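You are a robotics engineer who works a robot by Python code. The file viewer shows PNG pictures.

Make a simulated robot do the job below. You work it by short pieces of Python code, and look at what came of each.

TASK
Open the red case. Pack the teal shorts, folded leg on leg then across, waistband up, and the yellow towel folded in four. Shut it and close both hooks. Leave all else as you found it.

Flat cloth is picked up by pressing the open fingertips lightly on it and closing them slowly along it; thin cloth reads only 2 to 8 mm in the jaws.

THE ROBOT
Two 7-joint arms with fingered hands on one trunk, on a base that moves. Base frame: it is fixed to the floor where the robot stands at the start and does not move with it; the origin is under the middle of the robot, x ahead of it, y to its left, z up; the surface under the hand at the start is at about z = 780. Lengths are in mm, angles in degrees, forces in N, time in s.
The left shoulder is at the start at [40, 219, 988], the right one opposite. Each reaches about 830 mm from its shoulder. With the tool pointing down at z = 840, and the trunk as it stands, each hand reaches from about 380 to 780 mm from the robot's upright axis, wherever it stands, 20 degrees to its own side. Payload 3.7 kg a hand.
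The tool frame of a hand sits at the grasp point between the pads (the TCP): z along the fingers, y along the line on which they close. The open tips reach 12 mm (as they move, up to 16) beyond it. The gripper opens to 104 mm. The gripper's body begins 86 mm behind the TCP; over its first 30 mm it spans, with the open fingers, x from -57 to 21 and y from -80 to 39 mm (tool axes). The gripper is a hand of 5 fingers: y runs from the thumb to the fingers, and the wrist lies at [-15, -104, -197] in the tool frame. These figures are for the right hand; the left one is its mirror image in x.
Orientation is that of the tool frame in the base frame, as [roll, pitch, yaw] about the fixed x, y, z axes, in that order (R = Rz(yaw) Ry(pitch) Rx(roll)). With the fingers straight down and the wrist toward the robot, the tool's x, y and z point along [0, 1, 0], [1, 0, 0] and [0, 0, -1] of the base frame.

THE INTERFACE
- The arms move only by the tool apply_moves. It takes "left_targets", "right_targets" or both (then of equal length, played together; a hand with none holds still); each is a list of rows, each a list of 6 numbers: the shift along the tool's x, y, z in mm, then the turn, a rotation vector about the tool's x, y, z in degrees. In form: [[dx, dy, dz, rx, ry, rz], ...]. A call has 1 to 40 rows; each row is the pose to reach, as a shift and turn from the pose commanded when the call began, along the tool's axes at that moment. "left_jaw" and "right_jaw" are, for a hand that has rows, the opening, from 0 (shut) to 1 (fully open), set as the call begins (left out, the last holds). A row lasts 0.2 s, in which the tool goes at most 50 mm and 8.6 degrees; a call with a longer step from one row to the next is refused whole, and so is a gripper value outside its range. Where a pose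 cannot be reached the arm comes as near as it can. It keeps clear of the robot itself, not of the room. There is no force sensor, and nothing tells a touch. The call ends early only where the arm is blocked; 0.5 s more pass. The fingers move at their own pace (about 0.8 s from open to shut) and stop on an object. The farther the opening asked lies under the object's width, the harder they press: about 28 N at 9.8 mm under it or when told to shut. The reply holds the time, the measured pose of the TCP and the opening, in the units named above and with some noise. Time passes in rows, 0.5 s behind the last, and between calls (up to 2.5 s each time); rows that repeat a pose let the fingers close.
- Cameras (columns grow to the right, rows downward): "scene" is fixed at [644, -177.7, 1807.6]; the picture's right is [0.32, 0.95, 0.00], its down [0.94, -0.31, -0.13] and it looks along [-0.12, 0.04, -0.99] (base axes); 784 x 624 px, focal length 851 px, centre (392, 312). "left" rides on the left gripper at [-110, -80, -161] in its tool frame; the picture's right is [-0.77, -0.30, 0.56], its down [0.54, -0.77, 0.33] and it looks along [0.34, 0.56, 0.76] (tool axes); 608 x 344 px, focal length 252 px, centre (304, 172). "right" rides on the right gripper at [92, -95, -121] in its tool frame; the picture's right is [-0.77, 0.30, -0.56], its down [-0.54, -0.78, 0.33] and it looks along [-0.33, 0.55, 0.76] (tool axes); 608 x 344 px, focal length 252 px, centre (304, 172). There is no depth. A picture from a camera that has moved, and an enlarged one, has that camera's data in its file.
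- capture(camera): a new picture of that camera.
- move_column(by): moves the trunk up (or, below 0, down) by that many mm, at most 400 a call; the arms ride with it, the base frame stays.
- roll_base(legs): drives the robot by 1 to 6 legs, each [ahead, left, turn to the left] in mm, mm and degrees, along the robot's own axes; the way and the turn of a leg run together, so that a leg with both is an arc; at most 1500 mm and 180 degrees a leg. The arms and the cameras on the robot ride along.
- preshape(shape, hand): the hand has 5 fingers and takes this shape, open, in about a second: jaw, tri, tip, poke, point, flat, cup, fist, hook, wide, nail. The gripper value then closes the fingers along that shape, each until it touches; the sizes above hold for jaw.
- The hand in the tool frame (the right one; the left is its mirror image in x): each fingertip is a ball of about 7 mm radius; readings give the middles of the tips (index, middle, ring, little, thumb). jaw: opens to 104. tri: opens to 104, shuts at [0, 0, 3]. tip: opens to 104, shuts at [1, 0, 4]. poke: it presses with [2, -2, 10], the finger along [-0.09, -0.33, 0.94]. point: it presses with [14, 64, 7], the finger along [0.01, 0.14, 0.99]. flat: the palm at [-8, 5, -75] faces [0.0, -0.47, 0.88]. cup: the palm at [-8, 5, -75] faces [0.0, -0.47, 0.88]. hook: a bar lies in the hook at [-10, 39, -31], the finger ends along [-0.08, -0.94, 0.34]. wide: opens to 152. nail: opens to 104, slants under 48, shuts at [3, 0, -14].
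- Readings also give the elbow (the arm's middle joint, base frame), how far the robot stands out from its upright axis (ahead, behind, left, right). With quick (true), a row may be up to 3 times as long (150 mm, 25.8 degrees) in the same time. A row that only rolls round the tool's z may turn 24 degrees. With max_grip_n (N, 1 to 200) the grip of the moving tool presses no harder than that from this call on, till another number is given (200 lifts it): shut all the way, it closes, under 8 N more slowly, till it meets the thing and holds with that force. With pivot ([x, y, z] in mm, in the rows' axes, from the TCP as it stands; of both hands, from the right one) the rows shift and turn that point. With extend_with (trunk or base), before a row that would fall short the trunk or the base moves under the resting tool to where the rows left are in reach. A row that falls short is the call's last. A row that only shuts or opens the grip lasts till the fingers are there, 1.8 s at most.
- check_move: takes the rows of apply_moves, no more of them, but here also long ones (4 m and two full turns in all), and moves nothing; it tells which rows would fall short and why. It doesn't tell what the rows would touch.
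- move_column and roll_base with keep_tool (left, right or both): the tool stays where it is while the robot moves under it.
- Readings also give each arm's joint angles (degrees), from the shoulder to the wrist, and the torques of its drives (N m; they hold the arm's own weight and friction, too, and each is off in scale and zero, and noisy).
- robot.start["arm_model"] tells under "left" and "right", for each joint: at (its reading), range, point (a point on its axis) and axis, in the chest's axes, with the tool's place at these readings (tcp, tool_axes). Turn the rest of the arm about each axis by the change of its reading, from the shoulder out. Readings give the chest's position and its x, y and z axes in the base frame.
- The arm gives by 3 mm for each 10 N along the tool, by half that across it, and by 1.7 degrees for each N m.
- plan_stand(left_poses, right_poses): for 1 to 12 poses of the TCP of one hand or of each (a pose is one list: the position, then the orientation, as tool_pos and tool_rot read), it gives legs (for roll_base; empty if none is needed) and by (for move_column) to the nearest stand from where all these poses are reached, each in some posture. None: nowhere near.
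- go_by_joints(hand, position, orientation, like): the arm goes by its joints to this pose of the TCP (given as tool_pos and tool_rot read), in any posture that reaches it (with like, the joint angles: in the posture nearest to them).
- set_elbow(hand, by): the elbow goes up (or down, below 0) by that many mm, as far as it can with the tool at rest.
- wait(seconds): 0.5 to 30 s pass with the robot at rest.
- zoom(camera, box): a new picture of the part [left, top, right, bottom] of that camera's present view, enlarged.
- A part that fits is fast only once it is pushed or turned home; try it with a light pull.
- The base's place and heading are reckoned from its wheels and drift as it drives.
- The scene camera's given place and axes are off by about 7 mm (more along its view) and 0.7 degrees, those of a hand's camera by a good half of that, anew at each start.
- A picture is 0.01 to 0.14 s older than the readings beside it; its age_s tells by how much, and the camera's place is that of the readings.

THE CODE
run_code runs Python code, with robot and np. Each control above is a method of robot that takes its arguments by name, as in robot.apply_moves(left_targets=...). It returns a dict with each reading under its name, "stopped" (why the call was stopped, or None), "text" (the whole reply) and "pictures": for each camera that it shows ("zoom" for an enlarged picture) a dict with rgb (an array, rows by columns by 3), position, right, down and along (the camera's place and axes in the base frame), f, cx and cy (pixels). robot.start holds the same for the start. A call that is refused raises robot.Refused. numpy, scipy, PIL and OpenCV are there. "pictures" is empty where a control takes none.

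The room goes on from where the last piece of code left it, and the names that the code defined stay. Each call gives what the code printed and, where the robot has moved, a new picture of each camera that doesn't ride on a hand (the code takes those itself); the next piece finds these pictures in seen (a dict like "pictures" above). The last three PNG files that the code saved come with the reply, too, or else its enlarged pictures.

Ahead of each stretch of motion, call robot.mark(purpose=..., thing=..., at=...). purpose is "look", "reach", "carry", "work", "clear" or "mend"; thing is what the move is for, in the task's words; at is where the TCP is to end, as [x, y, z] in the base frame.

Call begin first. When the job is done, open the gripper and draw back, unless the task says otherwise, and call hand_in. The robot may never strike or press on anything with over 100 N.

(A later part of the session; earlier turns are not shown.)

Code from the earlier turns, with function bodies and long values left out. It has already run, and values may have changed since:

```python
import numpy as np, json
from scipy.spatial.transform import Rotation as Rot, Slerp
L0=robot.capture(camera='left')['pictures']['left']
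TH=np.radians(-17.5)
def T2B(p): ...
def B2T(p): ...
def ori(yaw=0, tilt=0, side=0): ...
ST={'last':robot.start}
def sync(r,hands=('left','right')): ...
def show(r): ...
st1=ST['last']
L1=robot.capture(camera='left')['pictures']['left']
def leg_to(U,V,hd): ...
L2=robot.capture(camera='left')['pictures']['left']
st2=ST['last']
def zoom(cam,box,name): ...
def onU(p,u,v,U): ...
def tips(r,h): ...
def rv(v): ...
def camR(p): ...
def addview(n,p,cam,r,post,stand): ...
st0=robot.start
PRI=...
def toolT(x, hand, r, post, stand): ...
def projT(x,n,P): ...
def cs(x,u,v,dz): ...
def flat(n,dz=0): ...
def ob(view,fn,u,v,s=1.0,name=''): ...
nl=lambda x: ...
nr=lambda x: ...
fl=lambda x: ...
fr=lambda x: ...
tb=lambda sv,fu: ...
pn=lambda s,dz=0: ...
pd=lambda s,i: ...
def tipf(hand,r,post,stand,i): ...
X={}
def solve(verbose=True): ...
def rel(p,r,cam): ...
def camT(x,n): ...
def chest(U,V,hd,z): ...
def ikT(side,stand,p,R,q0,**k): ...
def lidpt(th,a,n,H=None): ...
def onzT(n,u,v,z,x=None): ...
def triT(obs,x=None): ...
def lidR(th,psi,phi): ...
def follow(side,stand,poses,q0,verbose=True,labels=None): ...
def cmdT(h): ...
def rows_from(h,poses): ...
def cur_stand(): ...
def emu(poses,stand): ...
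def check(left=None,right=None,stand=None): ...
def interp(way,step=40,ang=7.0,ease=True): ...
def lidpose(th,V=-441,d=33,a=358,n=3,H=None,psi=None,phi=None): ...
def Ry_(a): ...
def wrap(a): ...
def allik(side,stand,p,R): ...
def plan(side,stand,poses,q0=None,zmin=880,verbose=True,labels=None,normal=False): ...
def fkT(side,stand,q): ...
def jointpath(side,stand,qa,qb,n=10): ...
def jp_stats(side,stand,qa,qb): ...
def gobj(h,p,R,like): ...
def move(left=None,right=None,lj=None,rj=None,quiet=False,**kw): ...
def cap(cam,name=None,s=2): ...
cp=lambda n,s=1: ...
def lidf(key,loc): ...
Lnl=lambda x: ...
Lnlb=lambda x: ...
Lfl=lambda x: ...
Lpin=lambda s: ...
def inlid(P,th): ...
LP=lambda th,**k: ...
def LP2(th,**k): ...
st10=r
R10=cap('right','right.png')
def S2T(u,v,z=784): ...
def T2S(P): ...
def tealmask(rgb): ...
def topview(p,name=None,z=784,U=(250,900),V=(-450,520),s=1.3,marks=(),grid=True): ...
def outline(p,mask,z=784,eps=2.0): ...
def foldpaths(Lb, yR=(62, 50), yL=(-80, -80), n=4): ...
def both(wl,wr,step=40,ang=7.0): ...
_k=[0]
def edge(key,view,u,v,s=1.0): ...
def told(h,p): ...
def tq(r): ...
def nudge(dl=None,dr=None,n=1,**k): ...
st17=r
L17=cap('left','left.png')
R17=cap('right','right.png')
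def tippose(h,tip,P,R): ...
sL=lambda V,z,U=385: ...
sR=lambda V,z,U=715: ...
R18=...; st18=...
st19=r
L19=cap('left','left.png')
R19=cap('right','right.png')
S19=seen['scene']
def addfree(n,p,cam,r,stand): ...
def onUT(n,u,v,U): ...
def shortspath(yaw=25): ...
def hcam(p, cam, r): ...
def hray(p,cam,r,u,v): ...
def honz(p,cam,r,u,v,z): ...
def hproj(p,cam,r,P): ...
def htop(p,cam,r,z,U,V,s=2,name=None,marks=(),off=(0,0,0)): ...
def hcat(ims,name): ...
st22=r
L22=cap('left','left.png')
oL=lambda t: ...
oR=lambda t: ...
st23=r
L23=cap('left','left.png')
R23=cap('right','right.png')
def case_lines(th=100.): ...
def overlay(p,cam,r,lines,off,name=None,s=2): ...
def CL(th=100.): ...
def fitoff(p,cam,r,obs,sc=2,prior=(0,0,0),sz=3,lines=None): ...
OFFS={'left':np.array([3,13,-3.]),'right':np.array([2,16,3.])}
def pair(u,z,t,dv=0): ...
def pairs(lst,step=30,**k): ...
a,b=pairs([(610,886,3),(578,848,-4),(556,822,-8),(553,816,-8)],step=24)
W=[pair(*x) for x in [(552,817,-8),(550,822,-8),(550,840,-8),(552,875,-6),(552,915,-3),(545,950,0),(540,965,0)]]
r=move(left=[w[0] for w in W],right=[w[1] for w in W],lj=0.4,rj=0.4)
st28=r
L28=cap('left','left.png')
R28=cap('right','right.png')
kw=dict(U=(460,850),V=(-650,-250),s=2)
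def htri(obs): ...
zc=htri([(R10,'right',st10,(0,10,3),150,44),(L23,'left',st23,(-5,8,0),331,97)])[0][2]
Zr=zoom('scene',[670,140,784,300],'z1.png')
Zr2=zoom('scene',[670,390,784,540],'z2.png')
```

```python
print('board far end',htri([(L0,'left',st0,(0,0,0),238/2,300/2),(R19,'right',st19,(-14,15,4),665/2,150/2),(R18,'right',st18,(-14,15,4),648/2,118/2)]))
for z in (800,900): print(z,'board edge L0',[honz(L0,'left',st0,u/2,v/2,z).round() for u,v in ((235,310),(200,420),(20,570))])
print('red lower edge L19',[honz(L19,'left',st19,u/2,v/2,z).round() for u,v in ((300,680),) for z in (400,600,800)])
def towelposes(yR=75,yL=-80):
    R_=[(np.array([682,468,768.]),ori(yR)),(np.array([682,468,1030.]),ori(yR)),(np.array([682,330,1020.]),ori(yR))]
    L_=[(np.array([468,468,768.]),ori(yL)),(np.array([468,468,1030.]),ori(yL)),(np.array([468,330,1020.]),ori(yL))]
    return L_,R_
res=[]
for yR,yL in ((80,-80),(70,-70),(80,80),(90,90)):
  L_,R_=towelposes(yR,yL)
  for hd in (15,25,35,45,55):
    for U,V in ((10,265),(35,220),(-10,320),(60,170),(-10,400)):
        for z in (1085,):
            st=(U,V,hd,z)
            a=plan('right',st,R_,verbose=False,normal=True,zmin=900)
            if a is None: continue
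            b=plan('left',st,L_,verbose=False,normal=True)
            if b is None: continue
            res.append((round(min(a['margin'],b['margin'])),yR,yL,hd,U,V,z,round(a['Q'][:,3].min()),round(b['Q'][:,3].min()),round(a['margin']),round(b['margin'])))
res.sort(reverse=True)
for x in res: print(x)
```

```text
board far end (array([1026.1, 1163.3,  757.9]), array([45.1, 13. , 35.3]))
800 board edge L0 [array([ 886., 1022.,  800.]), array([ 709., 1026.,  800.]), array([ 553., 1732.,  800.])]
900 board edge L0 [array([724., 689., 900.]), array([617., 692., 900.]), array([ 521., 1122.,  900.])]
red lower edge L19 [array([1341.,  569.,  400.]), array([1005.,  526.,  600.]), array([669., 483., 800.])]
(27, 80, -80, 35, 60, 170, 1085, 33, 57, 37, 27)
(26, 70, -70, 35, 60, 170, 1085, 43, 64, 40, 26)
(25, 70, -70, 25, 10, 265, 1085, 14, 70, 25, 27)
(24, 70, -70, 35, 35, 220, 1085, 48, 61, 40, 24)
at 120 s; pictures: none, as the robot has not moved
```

```python
robot.mark(purpose='reach',thing='yellow towel (on the rail)',at=list(T2B([575,468,770])))
def legs_to(stands):
    x,y,h=ST['last']['robot x, y, heading']; out=[]
    for U,V,hd in stands:
        tgt=T2B([U,V,0])[:2]; h2=hd+np.degrees(TH); th=np.radians(h2-h)
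        d=Rot.from_euler('z',-h,degrees=True).as_matrix()[:2,:2]@(tgt-np.array([x,y]))
        if abs(th)>1e-4: d=np.linalg.solve(np.array([[np.sin(th),-(1-np.cos(th))],[1-np.cos(th),np.sin(th)]])/th,d)
        out.append([float(d[0]),float(d[1]),float(np.degrees(th))]); x,y=tgt; h=h2
    return out
stT=(52,185,34,1085)
r=robot.roll_base(legs=legs_to([(25,-130,17),stT[:3]])); show(r); sync(r)
OFFS={'left':np.array([-12,8,-2.]),'right':np.array([-16,13,4.])}
RL=ori(-78); RR=ori(74)
hL=(told('left',[470,466,830]),RL); hR=(told('right',[680,466,830]),RR)
a,b=both([hL],[hR])
ex=lambda h:[(h[0]+[0,0,z],h[1]) for z in (-62,100,215)]
c=check(left=a+ex(hL),right=b+ex(hR))
if 'every' in c['text']:
    r=move(left=a,right=b,lj=0.5,rj=0.5); st30=r
    L30=cap('left','left.png');R30=cap('right','right.png')
```

```text
t 124.2 stopped: None | base [103.9, 139.4, 16.0] T [ 57.2 164.2] chest z 1085.3
  left T [427.7 497.9 967.7] rpyT [-179.9   -0.1  105. ] w 41.2 q [ 92.1  36.6 -76.9 111.2  66.  -82.   55.9] elbowT [  96.8  660.6 1099.9]
  right T [541.9 329.9 961.2] rpyT [-179.9    0.   141.1] w 42.3 q [ 98.6  46.4 -86.2 113.2  70.7 -73.1  52.4] elbowT [ 521.6  -51.4 1122.1]
every row is in reach
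left fingertips at the last pose, as now bent (base frame): [[588.0, 263.0, 1043.0], [605.0, 262.0, 1043.0], [622.0, 260.0, 1046.0], [637.0, 256.0, 1060.0], [600.0, 320.0, 1044.0]]
right fingertips at the last pose, as now bent (base frame): [[810.0, 249.0, 1037.0], [824.0, 239.0, 1038.0], [837.0, 231.0, 1041.0], [851.0, 224.0, 1053.0], [783.0, 198.0, 1038.0]]
t 127.6 stopped: None | base [103.9, 139.4, 16.0] T [ 57.2 164.2] chest z 1085.5
  left T [482.  457.2 832.5] rpyT [-179.9    0.    11.7] w 50.7 q [ 76.3  16.9 -74.6  63.3 107.4 -79.8 -69.5] elbowT [ 181.2  596.1 1018. ]
  right T [696.8 452.2 825.9] rpyT [-180.    -0.1  164. ] w 50.4 q [ 80.8  16.7 -80.3  41.4  91.5 -52.7 -21. ] elbowT [ 506.3  110.5 1039.9]
   err left [ 0.  -0.8  0.5] w 50.7
   err right [ 0.8 -0.8 -0.1] w 50.4
at 128 s; pictures: scene, left.png, right.png
```

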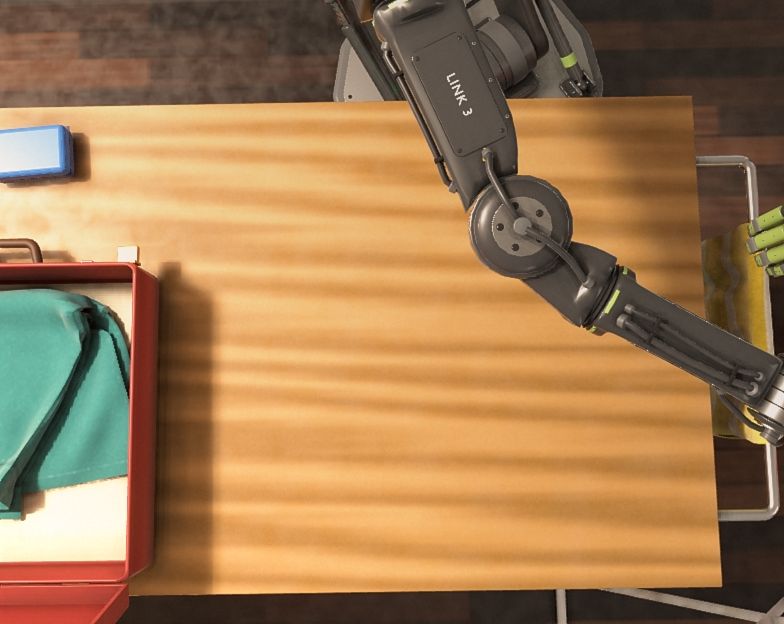

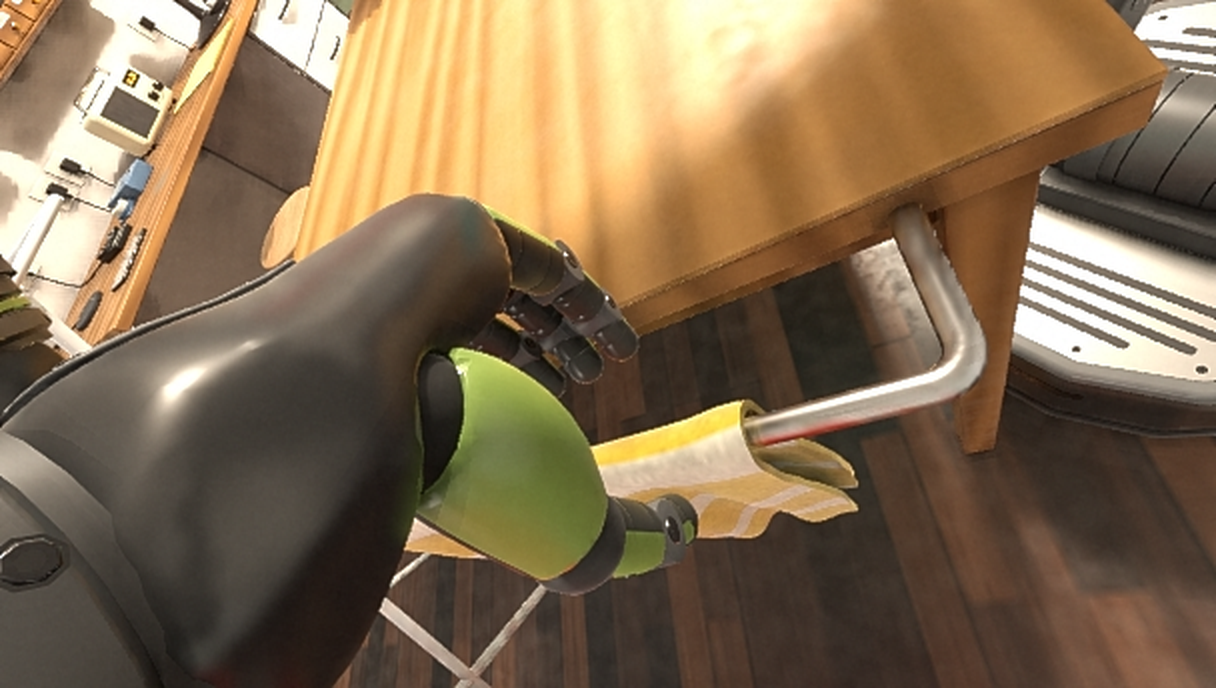

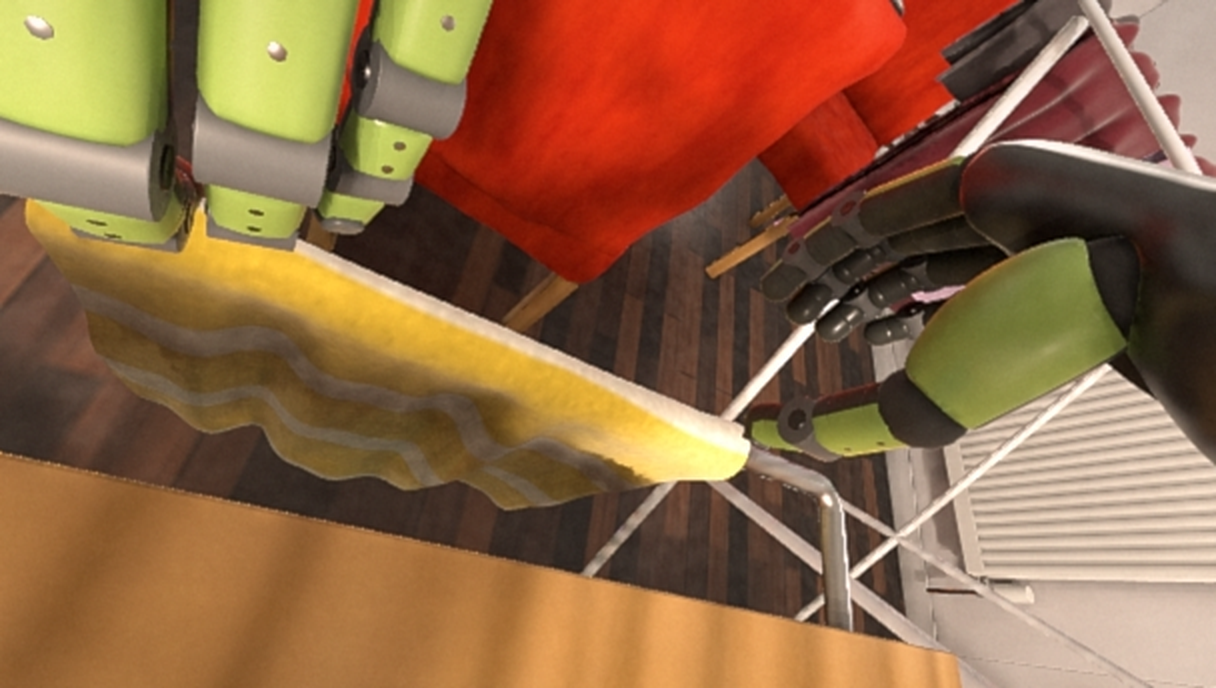

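```python
S30=seen['scene']
PRI['s5']=(np.array([-5,0,1.2]),[12,12,1.]); addfree('L30',L30,'left',st30,5); addfree('R30',R30,'right',st30,5)
addview('Zr',Zr,'scene',None,None,None); addview('Zr2',Zr2,'scene',None,None,None)
PRI['rail']=(np.array([468,766,358,793.]),[20,10,20,20]); PRI['tleft']=(np.array([397,-0.008]),[30,.05])
def onl(view,fn,t0,u,v,s=1.0,name=''):
    _k[0]+=1; n='e%d'%_k[0]; PRI[n]=(np.array([t0],float),[200]); ob(view,lambda x:fn(x,x[n][0]),u,v,s,name)
tl=lambda x,t:np.array([t,x['tleft'][0]+x['tleft'][1]*(t-560),x['zt'][0]])
rl=lambda x,t:np.array([t,x['rail'][0]+x['tleft'][1]*(t-560),x['rail'][1]])
rn=lambda x,t:np.array([x['rail'][2],t,x['rail'][1]]); rf=lambda x,t:np.array([x['rail'][3],t,x['rail'][1]])
cn=lambda x:tl(x,x['tnear'][0]+x['tnear'][1]*397); cf=lambda x:tl(x,x['tfar'][0]+x['tfar'][1]*397)
ob('S',cn,691.5,95.5,1,'cn');ob('S',cf,722.5,586.5,1,'cf');ob('L30',cn,1168/2,72/2,1,'cn');ob('R30',cf,957/2,655/2,1,'cf')
onl('L30',tl,480,630/2,305/2,1,'tl');onl('R30',tl,470,0,453/2,1,'tl')
edge('tnear','L30',1095/2,0);edge('tfar','L30',320/2,130/2)
ob('L30',lambda x:rn(x,tl(x,x['rail'][2])[1]),908/2,213/2,1,'railroot');onl('L30',rl,430,765/2,430/2,1,'rl');onl('L30',rl,380,925/2,390/2,1,'rl');onl('L30',rn,450,958/2,322/2,1,'rn')
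onl('R30',rl,720,757/2,461/2,1,'rl');onl('R30',rl,780,812/2,484/2,1,'rl');onl('R30',rf,410,838/2,625/2,1,'rf')
onl('Zr',rl,425,666,310,3,'rl');onl('Zr',rn,400,455,83,3,'rn');onl('Zr2',rl,715,726,240,3,'rl');onl('Zr2',rf,400,520,521,3,'rf')
solve(False)
for k in ('rail','tleft','zt','s5','pL30','pR30'): print(k,np.round(X[k],2).tolist())
for h,k in (('left','pL30'),('right','pR30')):
    tp,tR=toolT(X,h,st30,k,5); OFFS[h]=tp-B2T(st30[h+'_tool_pos']); print(h,'true-told',OFFS[h],tp)
print('towel near top',onUT('L30',742/2,403/2,434),onUT('L30',741/2,425/2,434),onUT('L30',752/2,455/2,434),'ends',onUT('L30',857/2,487/2,430),onUT('L30',858/2,510/2,430))
print('towel U range',onzT('Zr',660,322,778),onzT('Zr2',725,223,778))
```

```text
cost 110.37741698773115 [('L1', 'tfl', [-0.4, -2.1]), ('R0', 'cr', [0.2, -2.2]), ('R0', 'wRb', [-0.1, 1.8]), ('R0', 'fr', [0.1, -2.3]), ('L2', 'tipL', [-1.8, -2.3]), ('R2', 'tipR', [-0.4, 1.8]), ('R2', 'tipR', [-0.8, -1.5]), ('Z3', 'tipR3', [-0.3, -2.0]), ('Z3', 'tipR3', [-0.5, 2.5]), ('Z8', 'tab8', [-0.5, 2.7]), ('Z8', 'tipR8', [0.3, 2.2]), ('Z8', 'tipR8', [2.6, -2.1]), ('R10', 'l10', [-1.7, -0.4]), ('R11', 'tfar', [1.7, -0.3]), ('R11', 'wR', [-3.7, 1.1]), ('ZL11', 'tipL11', [1.4, 1.5]), ('ZL11', 'tipL11', [1.3, 1.8]), ('ZL11', 'tipL11', [2.1, -0.0])]
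rail [472.59, 759.49, 351.7, 792.17]
tleft [397.79, -0.01]
zt [779.19]
s5 [-12.89, 5.8, 2.53]
pL30 [0.53, -2.66, -0.93, 0.04, -0.05, -0.51]
pR30 [-0.84, 3.92, 1.68, 0.09, -0.08, 0.5]
left true-told [-24.3  22.4  -0.9] [457.8 479.6 831.6]
right true-told [-29.2  36.4   1.7] [667.6 488.6 827.6]
towel near top [434. 466. 780.] [434.  477.2 788.5] [434.  488.1 783.6] ends [430.  475.1 547.5] [430.  494.2 580.9]
towel U range [437.4 463.6 778. ] [707.5 463.9 778. ]
at 128 s; pictures: none, as the robot has not moved
```

```python
RL=ori(-84); RR=ori(78)
gL=(told('left',[463,474,765]),RL); gR=(told('right',[682,472,765]),RR)
a,b=both([(gL[0]+[0,0,30],RL),gL],[(gR[0]+[0,0,30],RR),gR],step=20)
ex=lambda h:[(h[0]+[0,0,z],h[1]) for z in (100,200,275)]
c=check(left=a+ex(gL),right=b+ex(gR))
if 'every' in c['text']:
    r=move(left=a,right=b); st31=r
    ZL=zoom('left',[230,110,440,330],'z1.png'); ZR=zoom('right',[280,90,480,290],'z2.png')
```

```text
every row is in reach
left fingertips at the last pose, as now bent (base frame): [[588.0, 252.0, 1037.0], [604.0, 248.0, 1037.0], [621.0, 245.0, 1040.0], [635.0, 239.0, 1053.0], [607.0, 316.0, 1038.0]]
right fingertips at the last pose, as now bent (base frame): [[820.0, 233.0, 1035.0], [834.0, 224.0, 1035.0], [849.0, 216.0, 1039.0], [864.0, 211.0, 1051.0], [792.0, 171.0, 1036.0]]
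t 129.4 stopped: None | base [103.9, 139.4, 16.0] T [ 57.2 164.2] chest z 1085.5
  left T [487.7 451.5 765.4] rpyT [179.9   0.2   6. ] w 50.7 q [ 70.9  11.1 -75.1  52.4 105.2 -80.3 -82.1] elbowT [197.1 568.7 988. ]
  right T [711.5 435.3 763. ] rpyT [-179.7   -0.2  168. ] w 50.4 q [ 75.   11.7 -74.5  25.9  96.  -51.9 -40.9] elbowT [ 490.2  131.5 1010. ]
   err left [ 0.4 -0.  -0.5] w 50.7
   err right [ 0.3 -0.2 -0.3] w 50.4
at 129 s; pictures: scene, z1.png, z2.png
```

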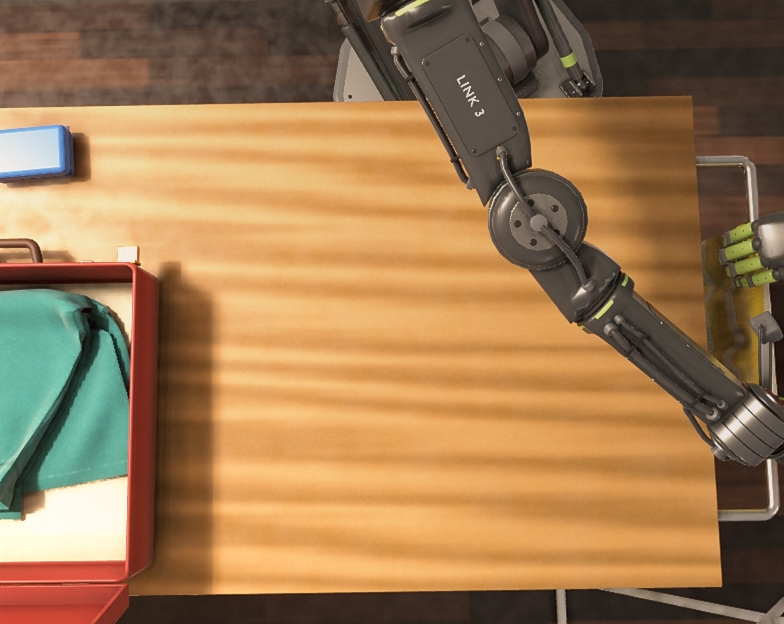

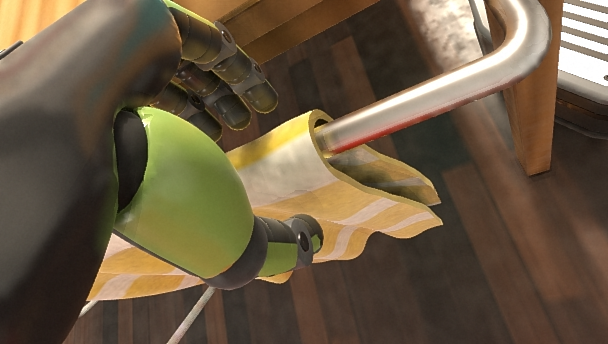

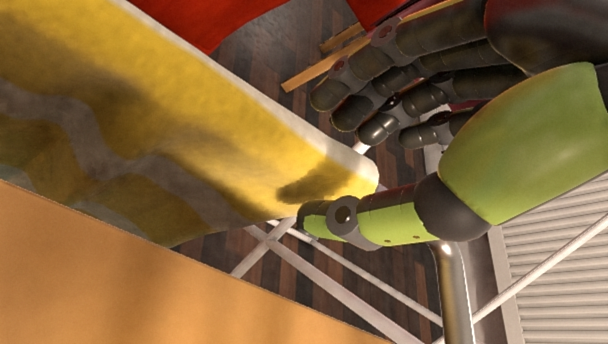

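```python
r=nudge([0,0,0],[0,0,0],n=5,lj=0,rj=0,max_grip_n=6); tq(r)
ZL=zoom('left',[230,110,440,330],'z1.png'); ZR=zoom('right',[280,90,480,290],'z2.png')
```

```text
err left [-0.  -2.6  1.2] w 9.8
   err right [-0.   0.9  3.8] w 5.6
left tq [25.78, 0.63, 3.37, 0.63, -0.06, 0.17, 0.02] tips [[-6.0, 12.8, 5.2], [10.8, 15.2, 5.1], [28.4, 19.3, -1.0], [43.2, 8.0, -12.0], [-0.2, -19.0, 4.7]]
right tq [16.11, 2.13, 2.79, 0.19, -0.29, 0.15, -0.24] tips [[5.4, 11.2, 5.7], [-11.2, 14.5, 5.0], [-28.2, 12.8, 0.1], [-42.8, 5.4, -12.9], [-1.2, -14.5, 3.7]]
at 133 s; pictures: scene, z1.png, z2.png
```

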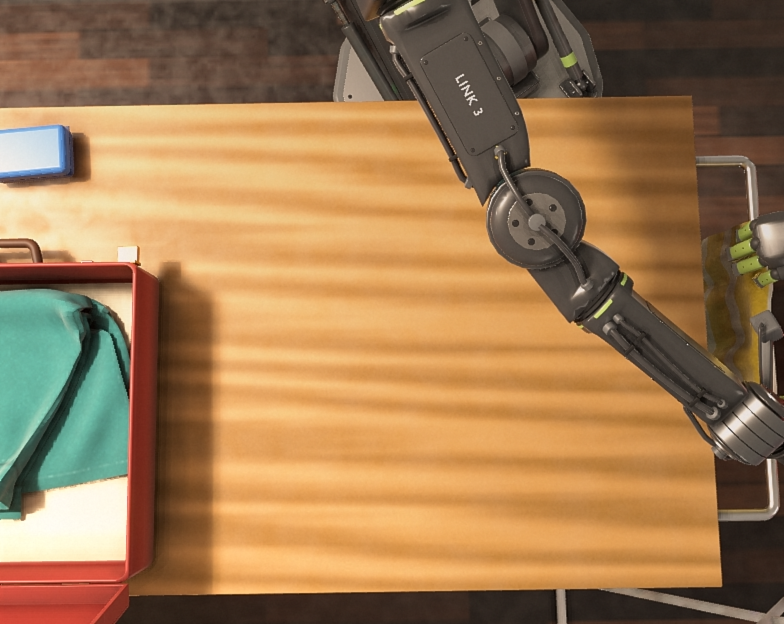

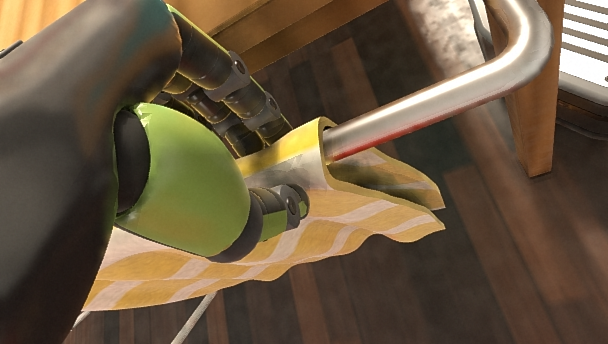

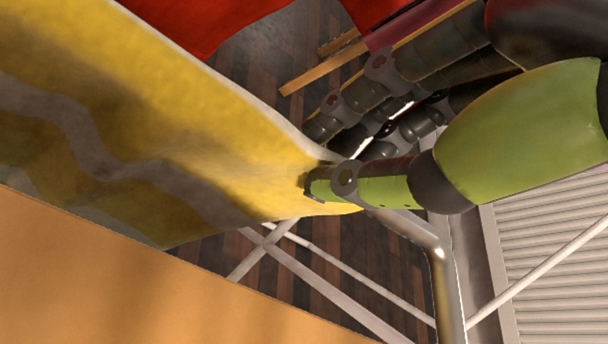

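```python
r=nudge([0,0,19],[0,0,17],n=8); tq(r)
ZL=zoom('left',[230,110,440,330],'z1.png'); ZR=zoom('right',[280,90,480,290],'z2.png')
```

```text
err left [ 0.2 -0.8  0.1] w 4.5
   err right [-0.2 -0.2  0.1] w 3.9
left tq [24.36, -0.82, 3.45, 1.82, 1.0, 0.08, 0.05] tips [[-5.7, 6.7, 4.5], [11.4, 9.2, 3.7], [27.9, 18.4, 0.0], [42.2, 4.4, -12.1], [-0.3, -11.3, 2.4]]
right tq [18.93, 0.96, 4.29, 1.67, 0.37, 0.64, -0.16] tips [[6.1, 8.0, 4.3], [-11.9, 10.4, 4.3], [-26.8, 11.8, 0.0], [-42.9, 4.8, -11.9], [-1.8, -10.6, 1.7]]
at 137 s; pictures: scene, z1.png, z2.png
```

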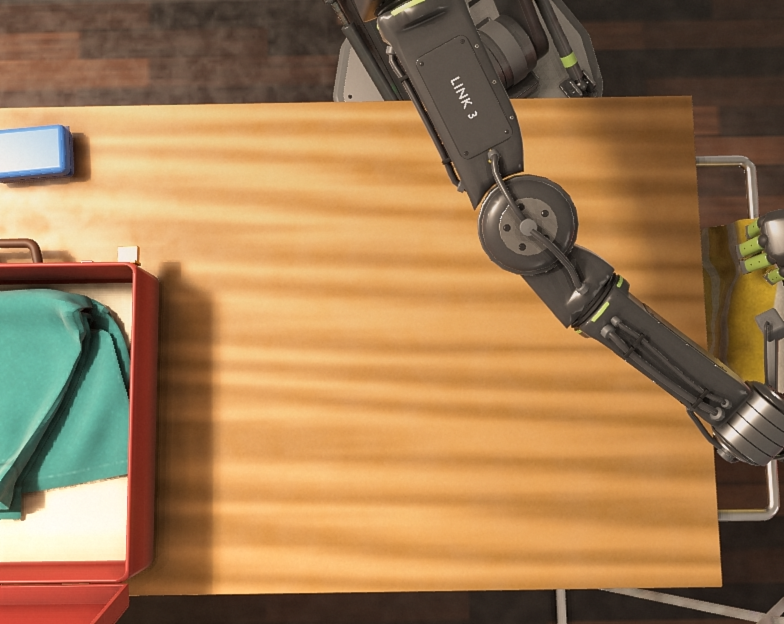

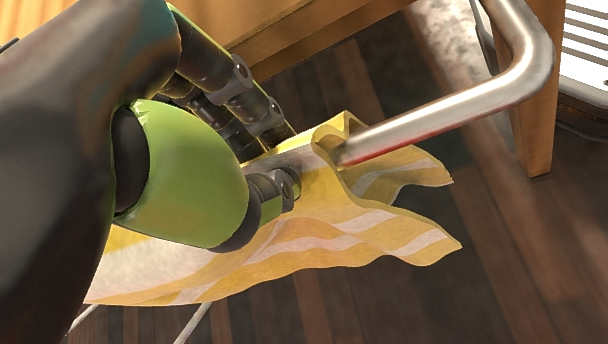

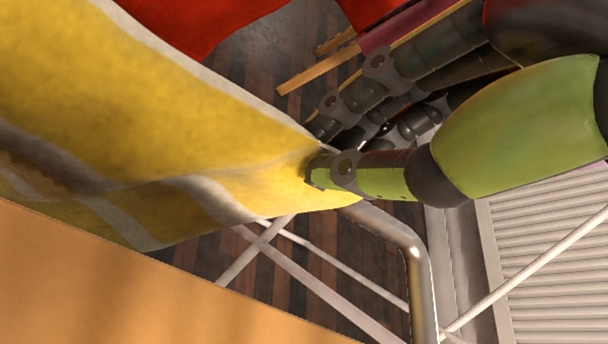

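```python
robot.mark(purpose='carry',thing='yellow towel (onto the table)',at=list(T2B([573,-20,800])))
pl,_=cmdT('left'); pr,_=cmdT('right')
zs=(1,2,8,20,36,52,62)
r=move(left=[(pl+[0,0,z],RL) for z in zs],right=[(pr+[0,0,z+2],RR) for z in zs],lj=0,rj=0,max_grip_n=16,quiet=True); tq(r); st32=r
L32=cap('left','left.png');R32=cap('right','right.png')
```

```text
err left [-0.  -1.2 -0.4] w 0.3
   err right [-0.1 -0.9  0.9] w 2.8
left tq [25.06, -0.93, 3.98, 1.4, 0.97, 0.16, -0.01] tips [[-6.7, 5.3, 4.7], [10.9, 6.7, 3.8], [26.8, 12.1, -0.7], [42.2, 1.7, -11.7], [1.3, -9.7, 3.3]]
right tq [19.03, 1.15, 5.08, 0.98, 0.36, 0.7, -0.14] tips [[6.1, 8.0, 4.3], [-12.1, 9.3, 4.2], [-26.6, 9.1, -1.0], [-42.9, 4.8, -11.9], [-0.3, -9.5, 2.0]]
at 140 s; pictures: scene, left.png, right.png
```

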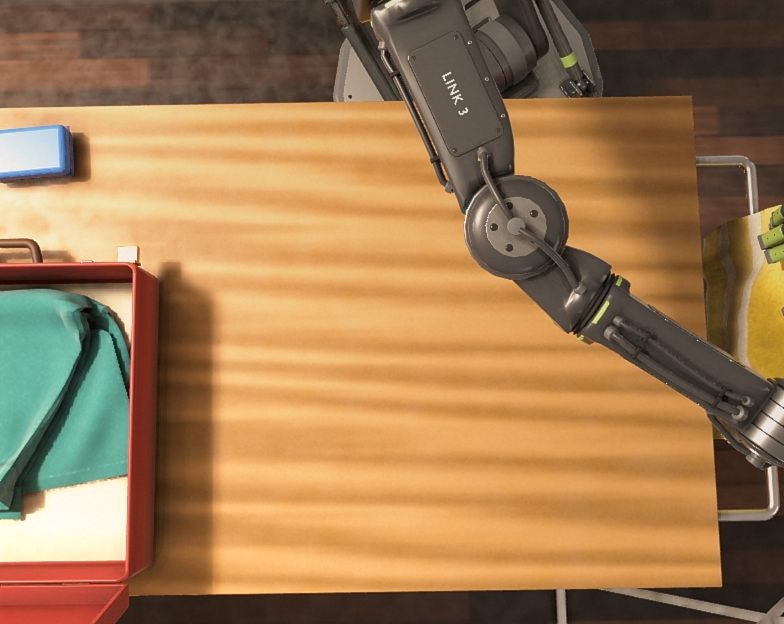

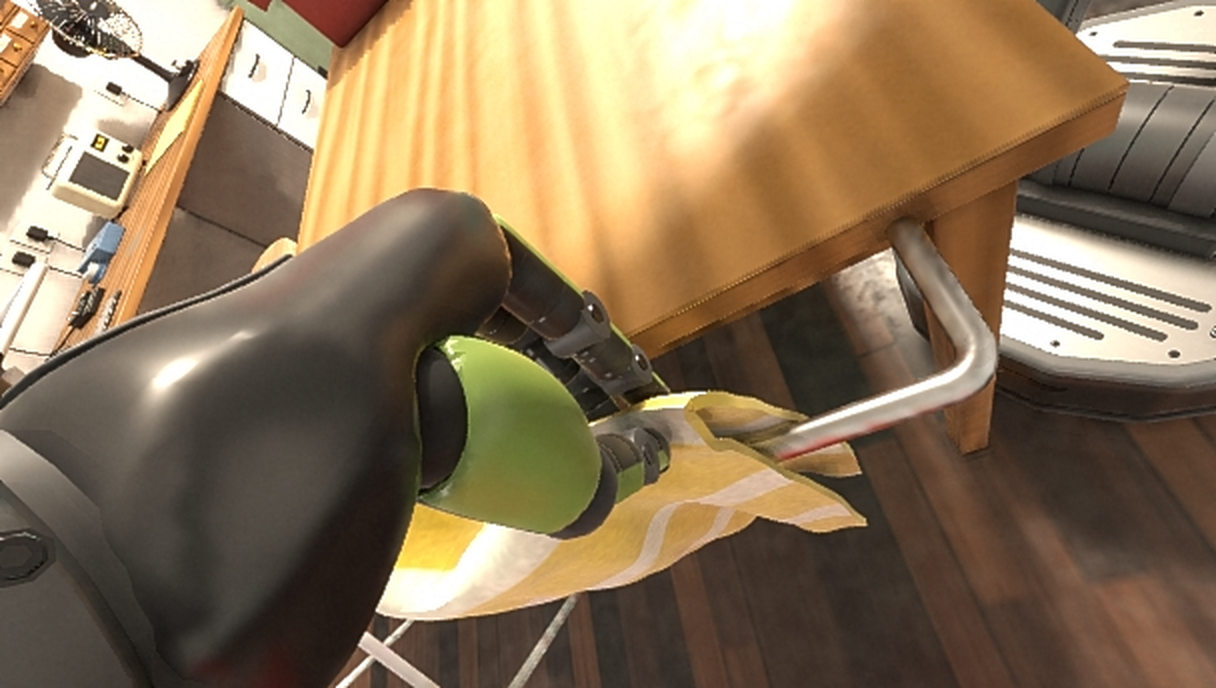

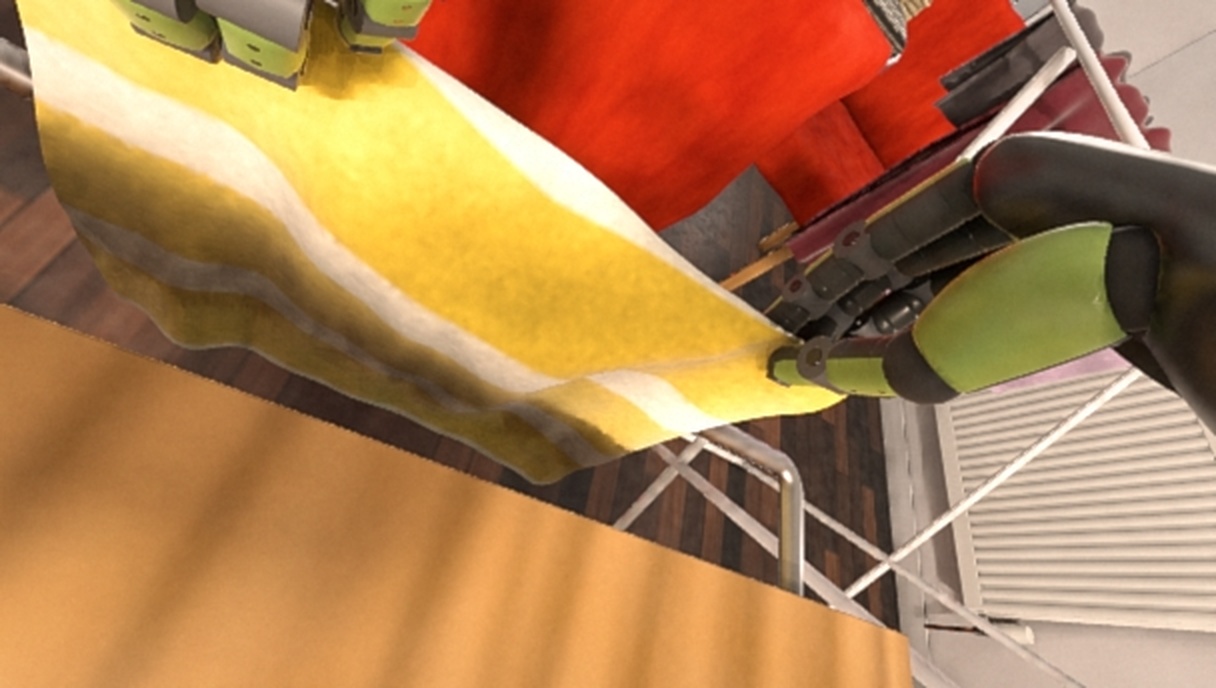

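```python
pl,_=cmdT('left'); pr,_=cmdT('right')
a,b=both([(told('left',[463,473,990]),RL),(told('left',[463,462,1035]),RL)],[(told('right',[682,472,990]),RR),(told('right',[682,461,1035]),RR)],step=32)
c=check(left=a,right=b)
r=move(left=a,right=b); st33=r
L33=cap('left','a.png')
b0=B2T([*r['robot x, y, heading'][:2],0]); hd=cur_stand()[2]
pre={h:B2T(r[h+'_tool_pos'])+OFFS[h] for h in OFFS}
r=robot.roll_base(legs=[leg_to(b0[0]-10,b0[1]-225,hd)]); show(r); sync(r); st34=r
L34=cap('left','left.png');R34=cap('right','right.png')
```

```text
every row is in reach
left fingertips at the last pose, as now bent (base frame): [[587.0, 267.0, 1031.0], [606.0, 263.0, 1032.0], [621.0, 256.0, 1037.0], [637.0, 261.0, 1048.0], [599.0, 282.0, 1033.0]]
right fingertips at the last pose, as now bent (base frame): [[804.0, 200.0, 1030.0], [820.0, 192.0, 1030.0], [833.0, 185.0, 1035.0], [845.0, 174.0, 1046.0], [802.0, 182.0, 1032.0]]
t 142.2 stopped: None | base [103.9, 139.4, 16.0] T [ 57.2 164.2] chest z 1085.2
  left T [ 487.4  438.  1035.3] rpyT [-179.9    0.2    6. ] w 0.0 q [ 96.    8.4 -66.8  51.7 115.2 -99.4 -64.7] elbowT [ 217.   565.4 1127. ]
  right T [ 710.8  423.3 1033.6] rpyT [179.9   0.1 168. ] w 2.8 q [100.8  14.6 -76.   30.1  98.4 -74.6 -29.1] elbowT [ 499.4  118.5 1149. ]
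   err left [ 0.2 -1.5 -0.6] w 0.0
   err right [-0.4 -1.2  0.3] w 2.8
t 145.5 stopped: None | base [24.1, -68.5, 15.9] T [ 43.6 -58.1] chest z 1085.3
  left T [ 475.1  214.7 1035.9] rpyT [-179.9    0.2    6. ] w 0.0 q [ 96.    8.4 -66.7  51.6 115.2 -99.4 -64.7] elbowT [ 204.8  341.3 1126.9]
  right T [ 698.6  199.5 1033.4] rpyT [179.9   0.1 168. ] w 2.8 q [100.8  14.6 -76.   30.   98.4 -74.6 -29.3] elbowT [ 487.  -104.4 1148.9]
at 147 s; pictures: scene, a.png, left.png, right.png
```

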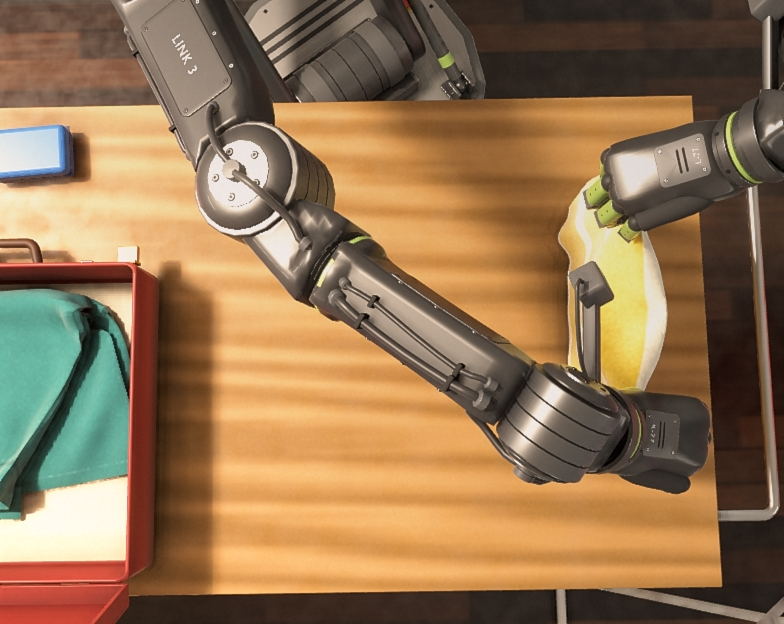

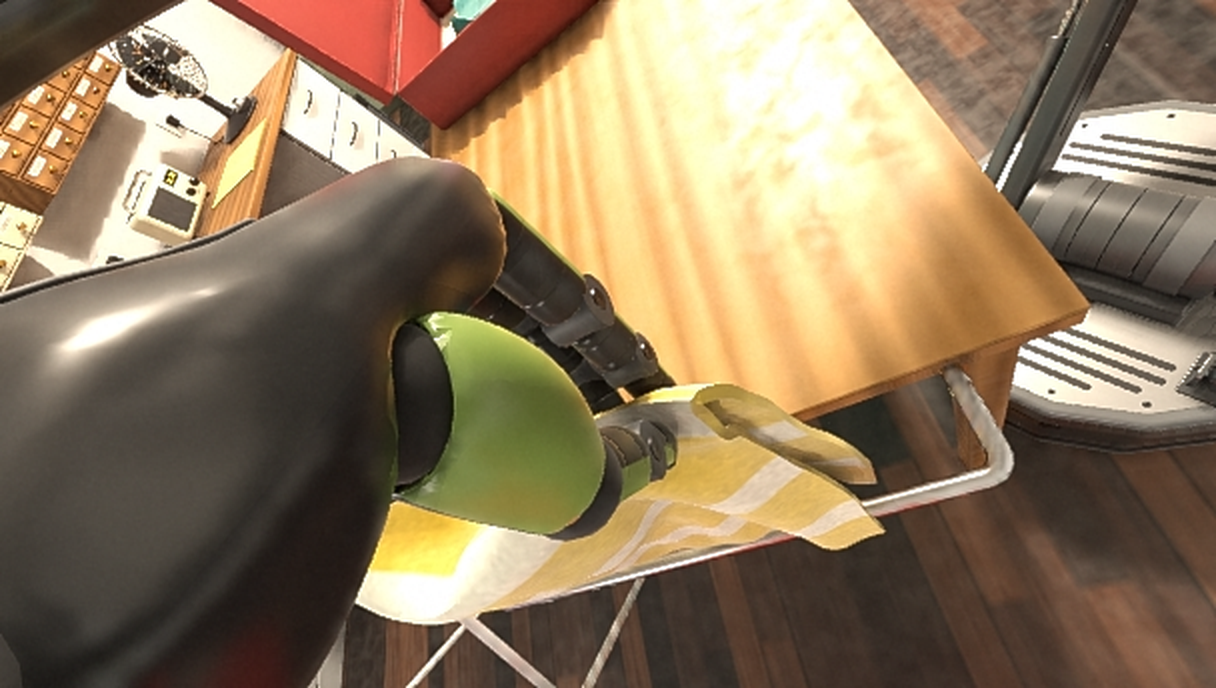

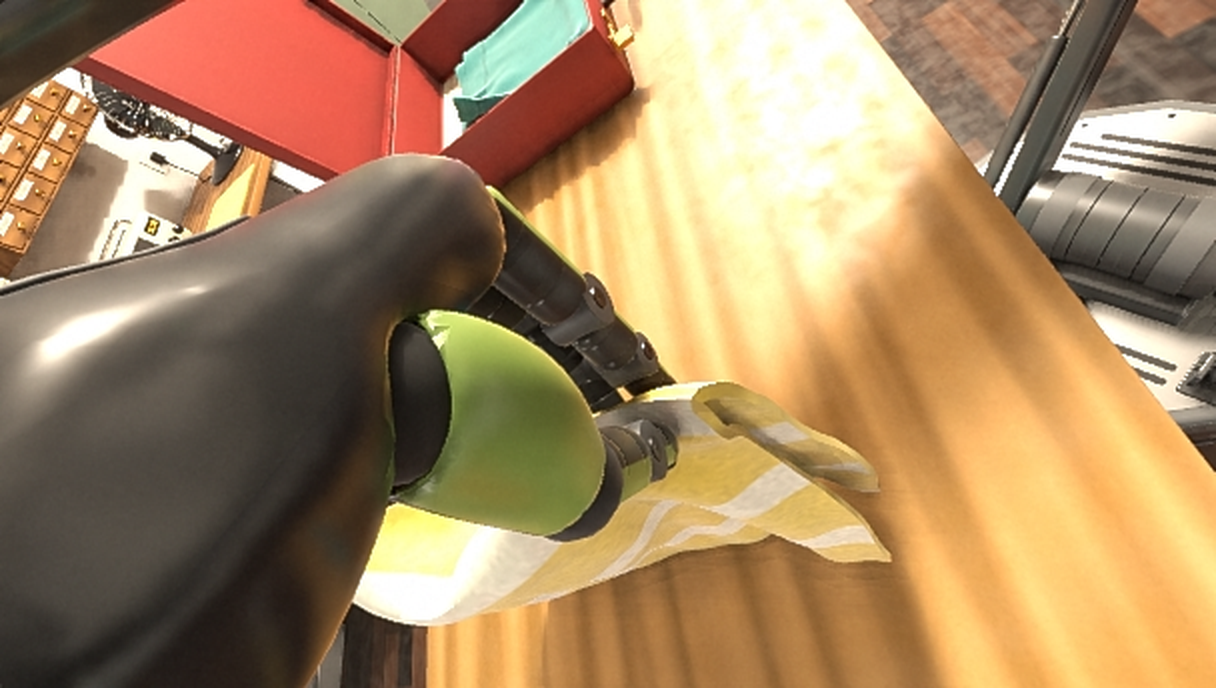

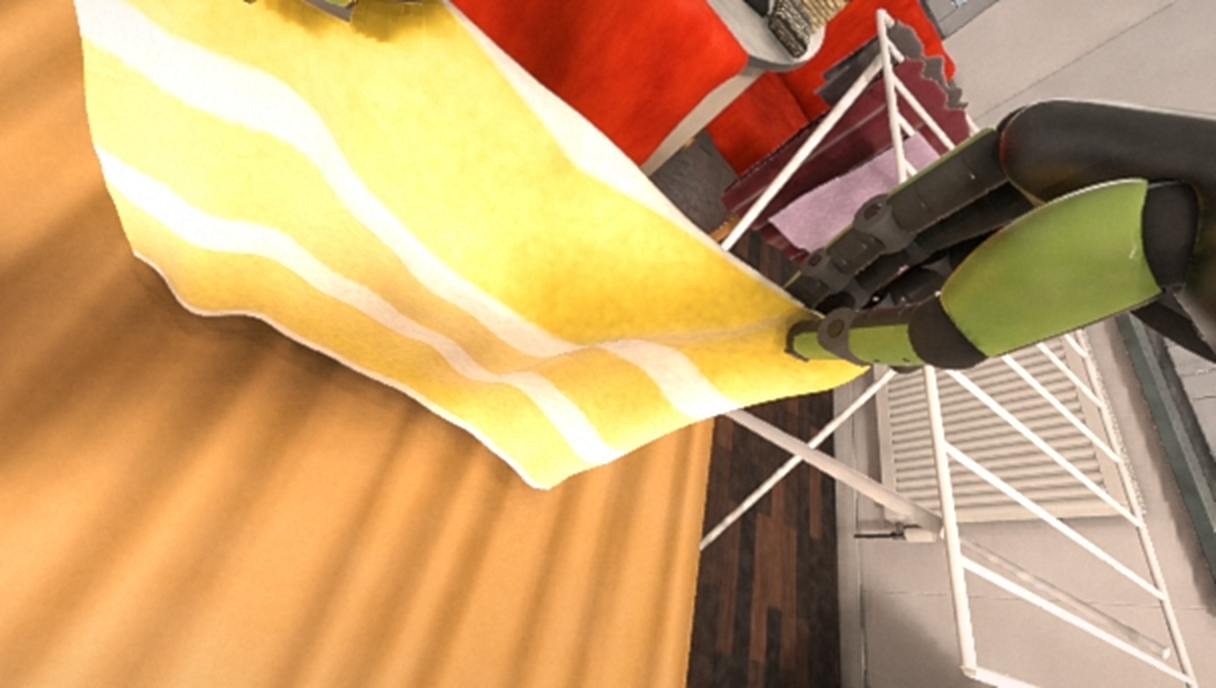

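```python
pl,_=cmdT('left'); pr,_=cmdT('right')
DR=rv([0,0,-2.5])
prof=[(-10,1015,1),(-50,995,3),(-120,975,4),(-175,942,4),(-220,895,4),(-255,845,4),(-276,808,4),(-280,799,4)]
wl=[(np.r_[(pl+DR@np.array([-s,dv,0]))[:2],z-OFFS['left'][2]],RL) for dv,z,s in prof]
wr=[(np.r_[(pr+DR@np.array([s,dv,0]))[:2],z-OFFS['right'][2]-1],RR) for dv,z,s in prof]
a,b=both(wl,wr,step=28)
c=check(left=a,right=b)
if 'every' in c['text']:
    r=move(left=a,right=b); st35=r
    L35=cap('left','left.png');R35=cap('right','right.png')
```

```text
every row is in reach
left fingertips at the last pose, as now bent (base frame): [[409.0, -204.0, 795.0], [428.0, -208.0, 796.0], [444.0, -209.0, 801.0], [459.0, -210.0, 812.0], [420.0, -188.0, 797.0]]
right fingertips at the last pose, as now bent (base frame): [[633.0, -274.0, 793.0], [650.0, -282.0, 793.0], [663.0, -289.0, 798.0], [675.0, -301.0, 809.0], [631.0, -292.0, 795.0]]
t 152.8 stopped: None | base [24.2, -68.5, 15.9] T [ 43.7 -58.1] chest z 1084.5
  left T [458.9 -65.2 800.7] rpyT [-179.9   -0.1    6. ] w 0.0 q [ 76.8 -10.4 -90.   70.9 101.  -58.8 -43. ] elbowT [ 250.7  245.8 1015. ]
  right T [690.6 -80.2 796.6] rpyT [-179.9    0.   168.1] w 2.8 q [ 68.5  66.2 -76.2  80.3 105.6 -52.3 -40.7] elbowT [ 468.6 -381.8 1036. ]
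   err left [-0.1 -0.4  0.8] w 0.0
   err right [0.2 0.1 0.3] w 2.8
at 153 s; pictures: scene, left.png, right.png
```

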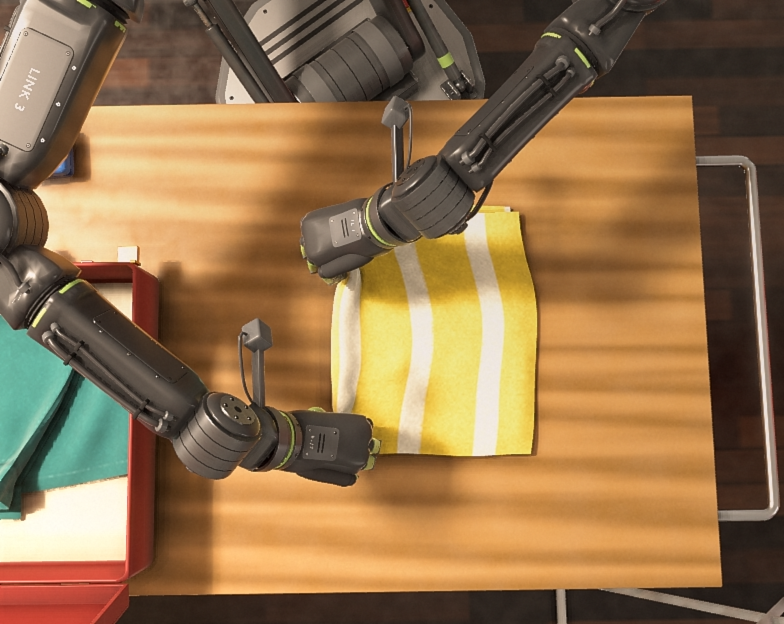

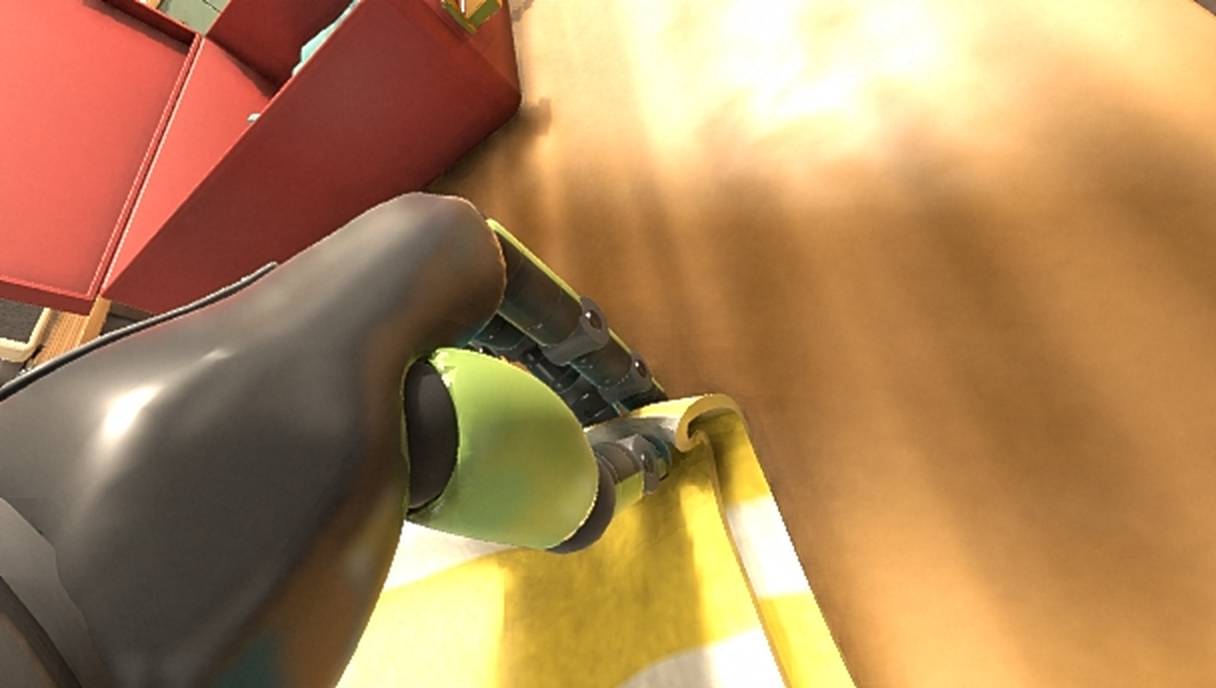

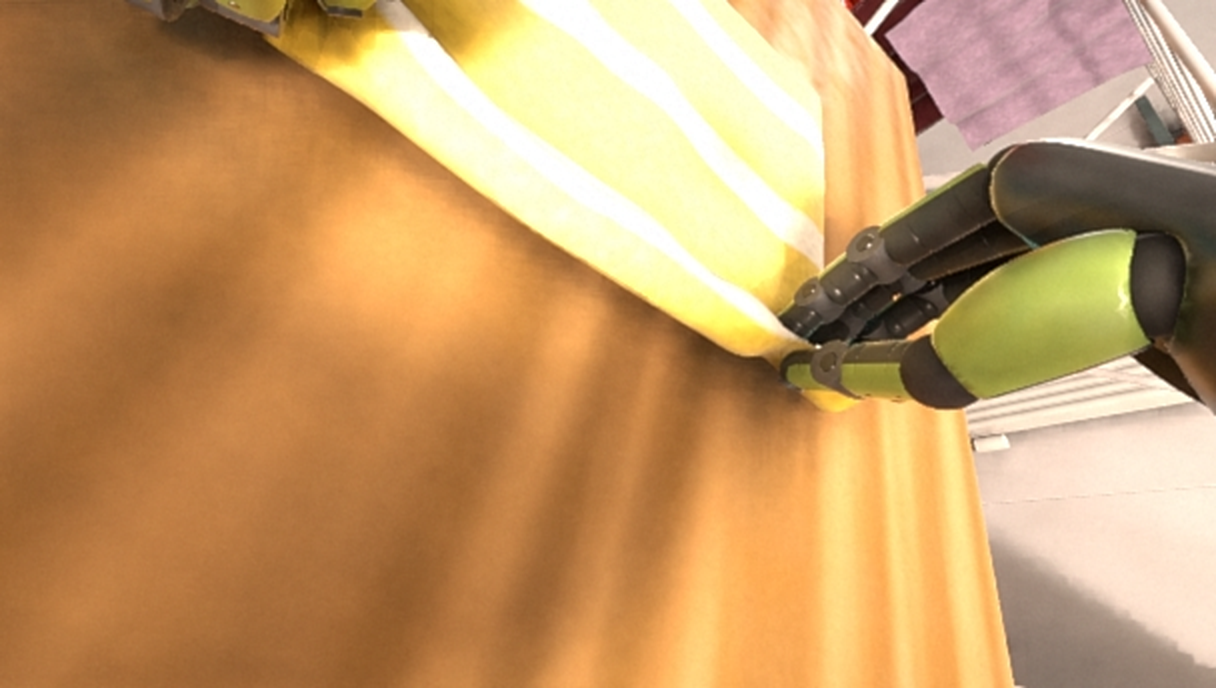

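```python
robot.mark(purpose='clear',thing='yellow towel',at=list(T2B([573,-50,870])))
pl,_=cmdT('left'); pr,_=cmdT('right')
ds=[(-4,2),(-10,8),(-14,28),(-14,55),(-14,70)]
r=move(left=[(pl+[0,v,z],RL) for v,z in ds],right=[(pr+[0,v,z],RR) for v,z in ds],lj=0.6,rj=0.6,max_grip_n=200); st36=r
L36=cap('left','left.png');R36=cap('right','right.png')
S36=cap('scene'); topview(S36,'top.png',z=783,U=(380,760),V=(-130,250),s=2)
```

```text
t 154.3 stopped: None | base [24.2, -68.5, 15.9] T [ 43.7 -58.1] chest z 1084.5
  left T [459.1 -79.3 869.9] rpyT [-179.9   -0.1    6. ] w 61.9 q [ 82.9 -12.1 -84.5  72.4 102.7 -63.9 -37.7] elbowT [ 258.7  240.  1049. ]
  right T [690.6 -94.  866.3] rpyT [180.   -0.1 168.1] w 62.7 q [ 74.4  69.4 -72.3  83.  105.5 -61.6 -37.2] elbowT [ 462.7 -393.9 1056. ]
   err left [ 0.2 -0.5 -0. ] w 61.9
   err right [ 0.2  0.4 -0. ] w 62.7
at 154 s; pictures: scene, left.png, right.png, top.png
```

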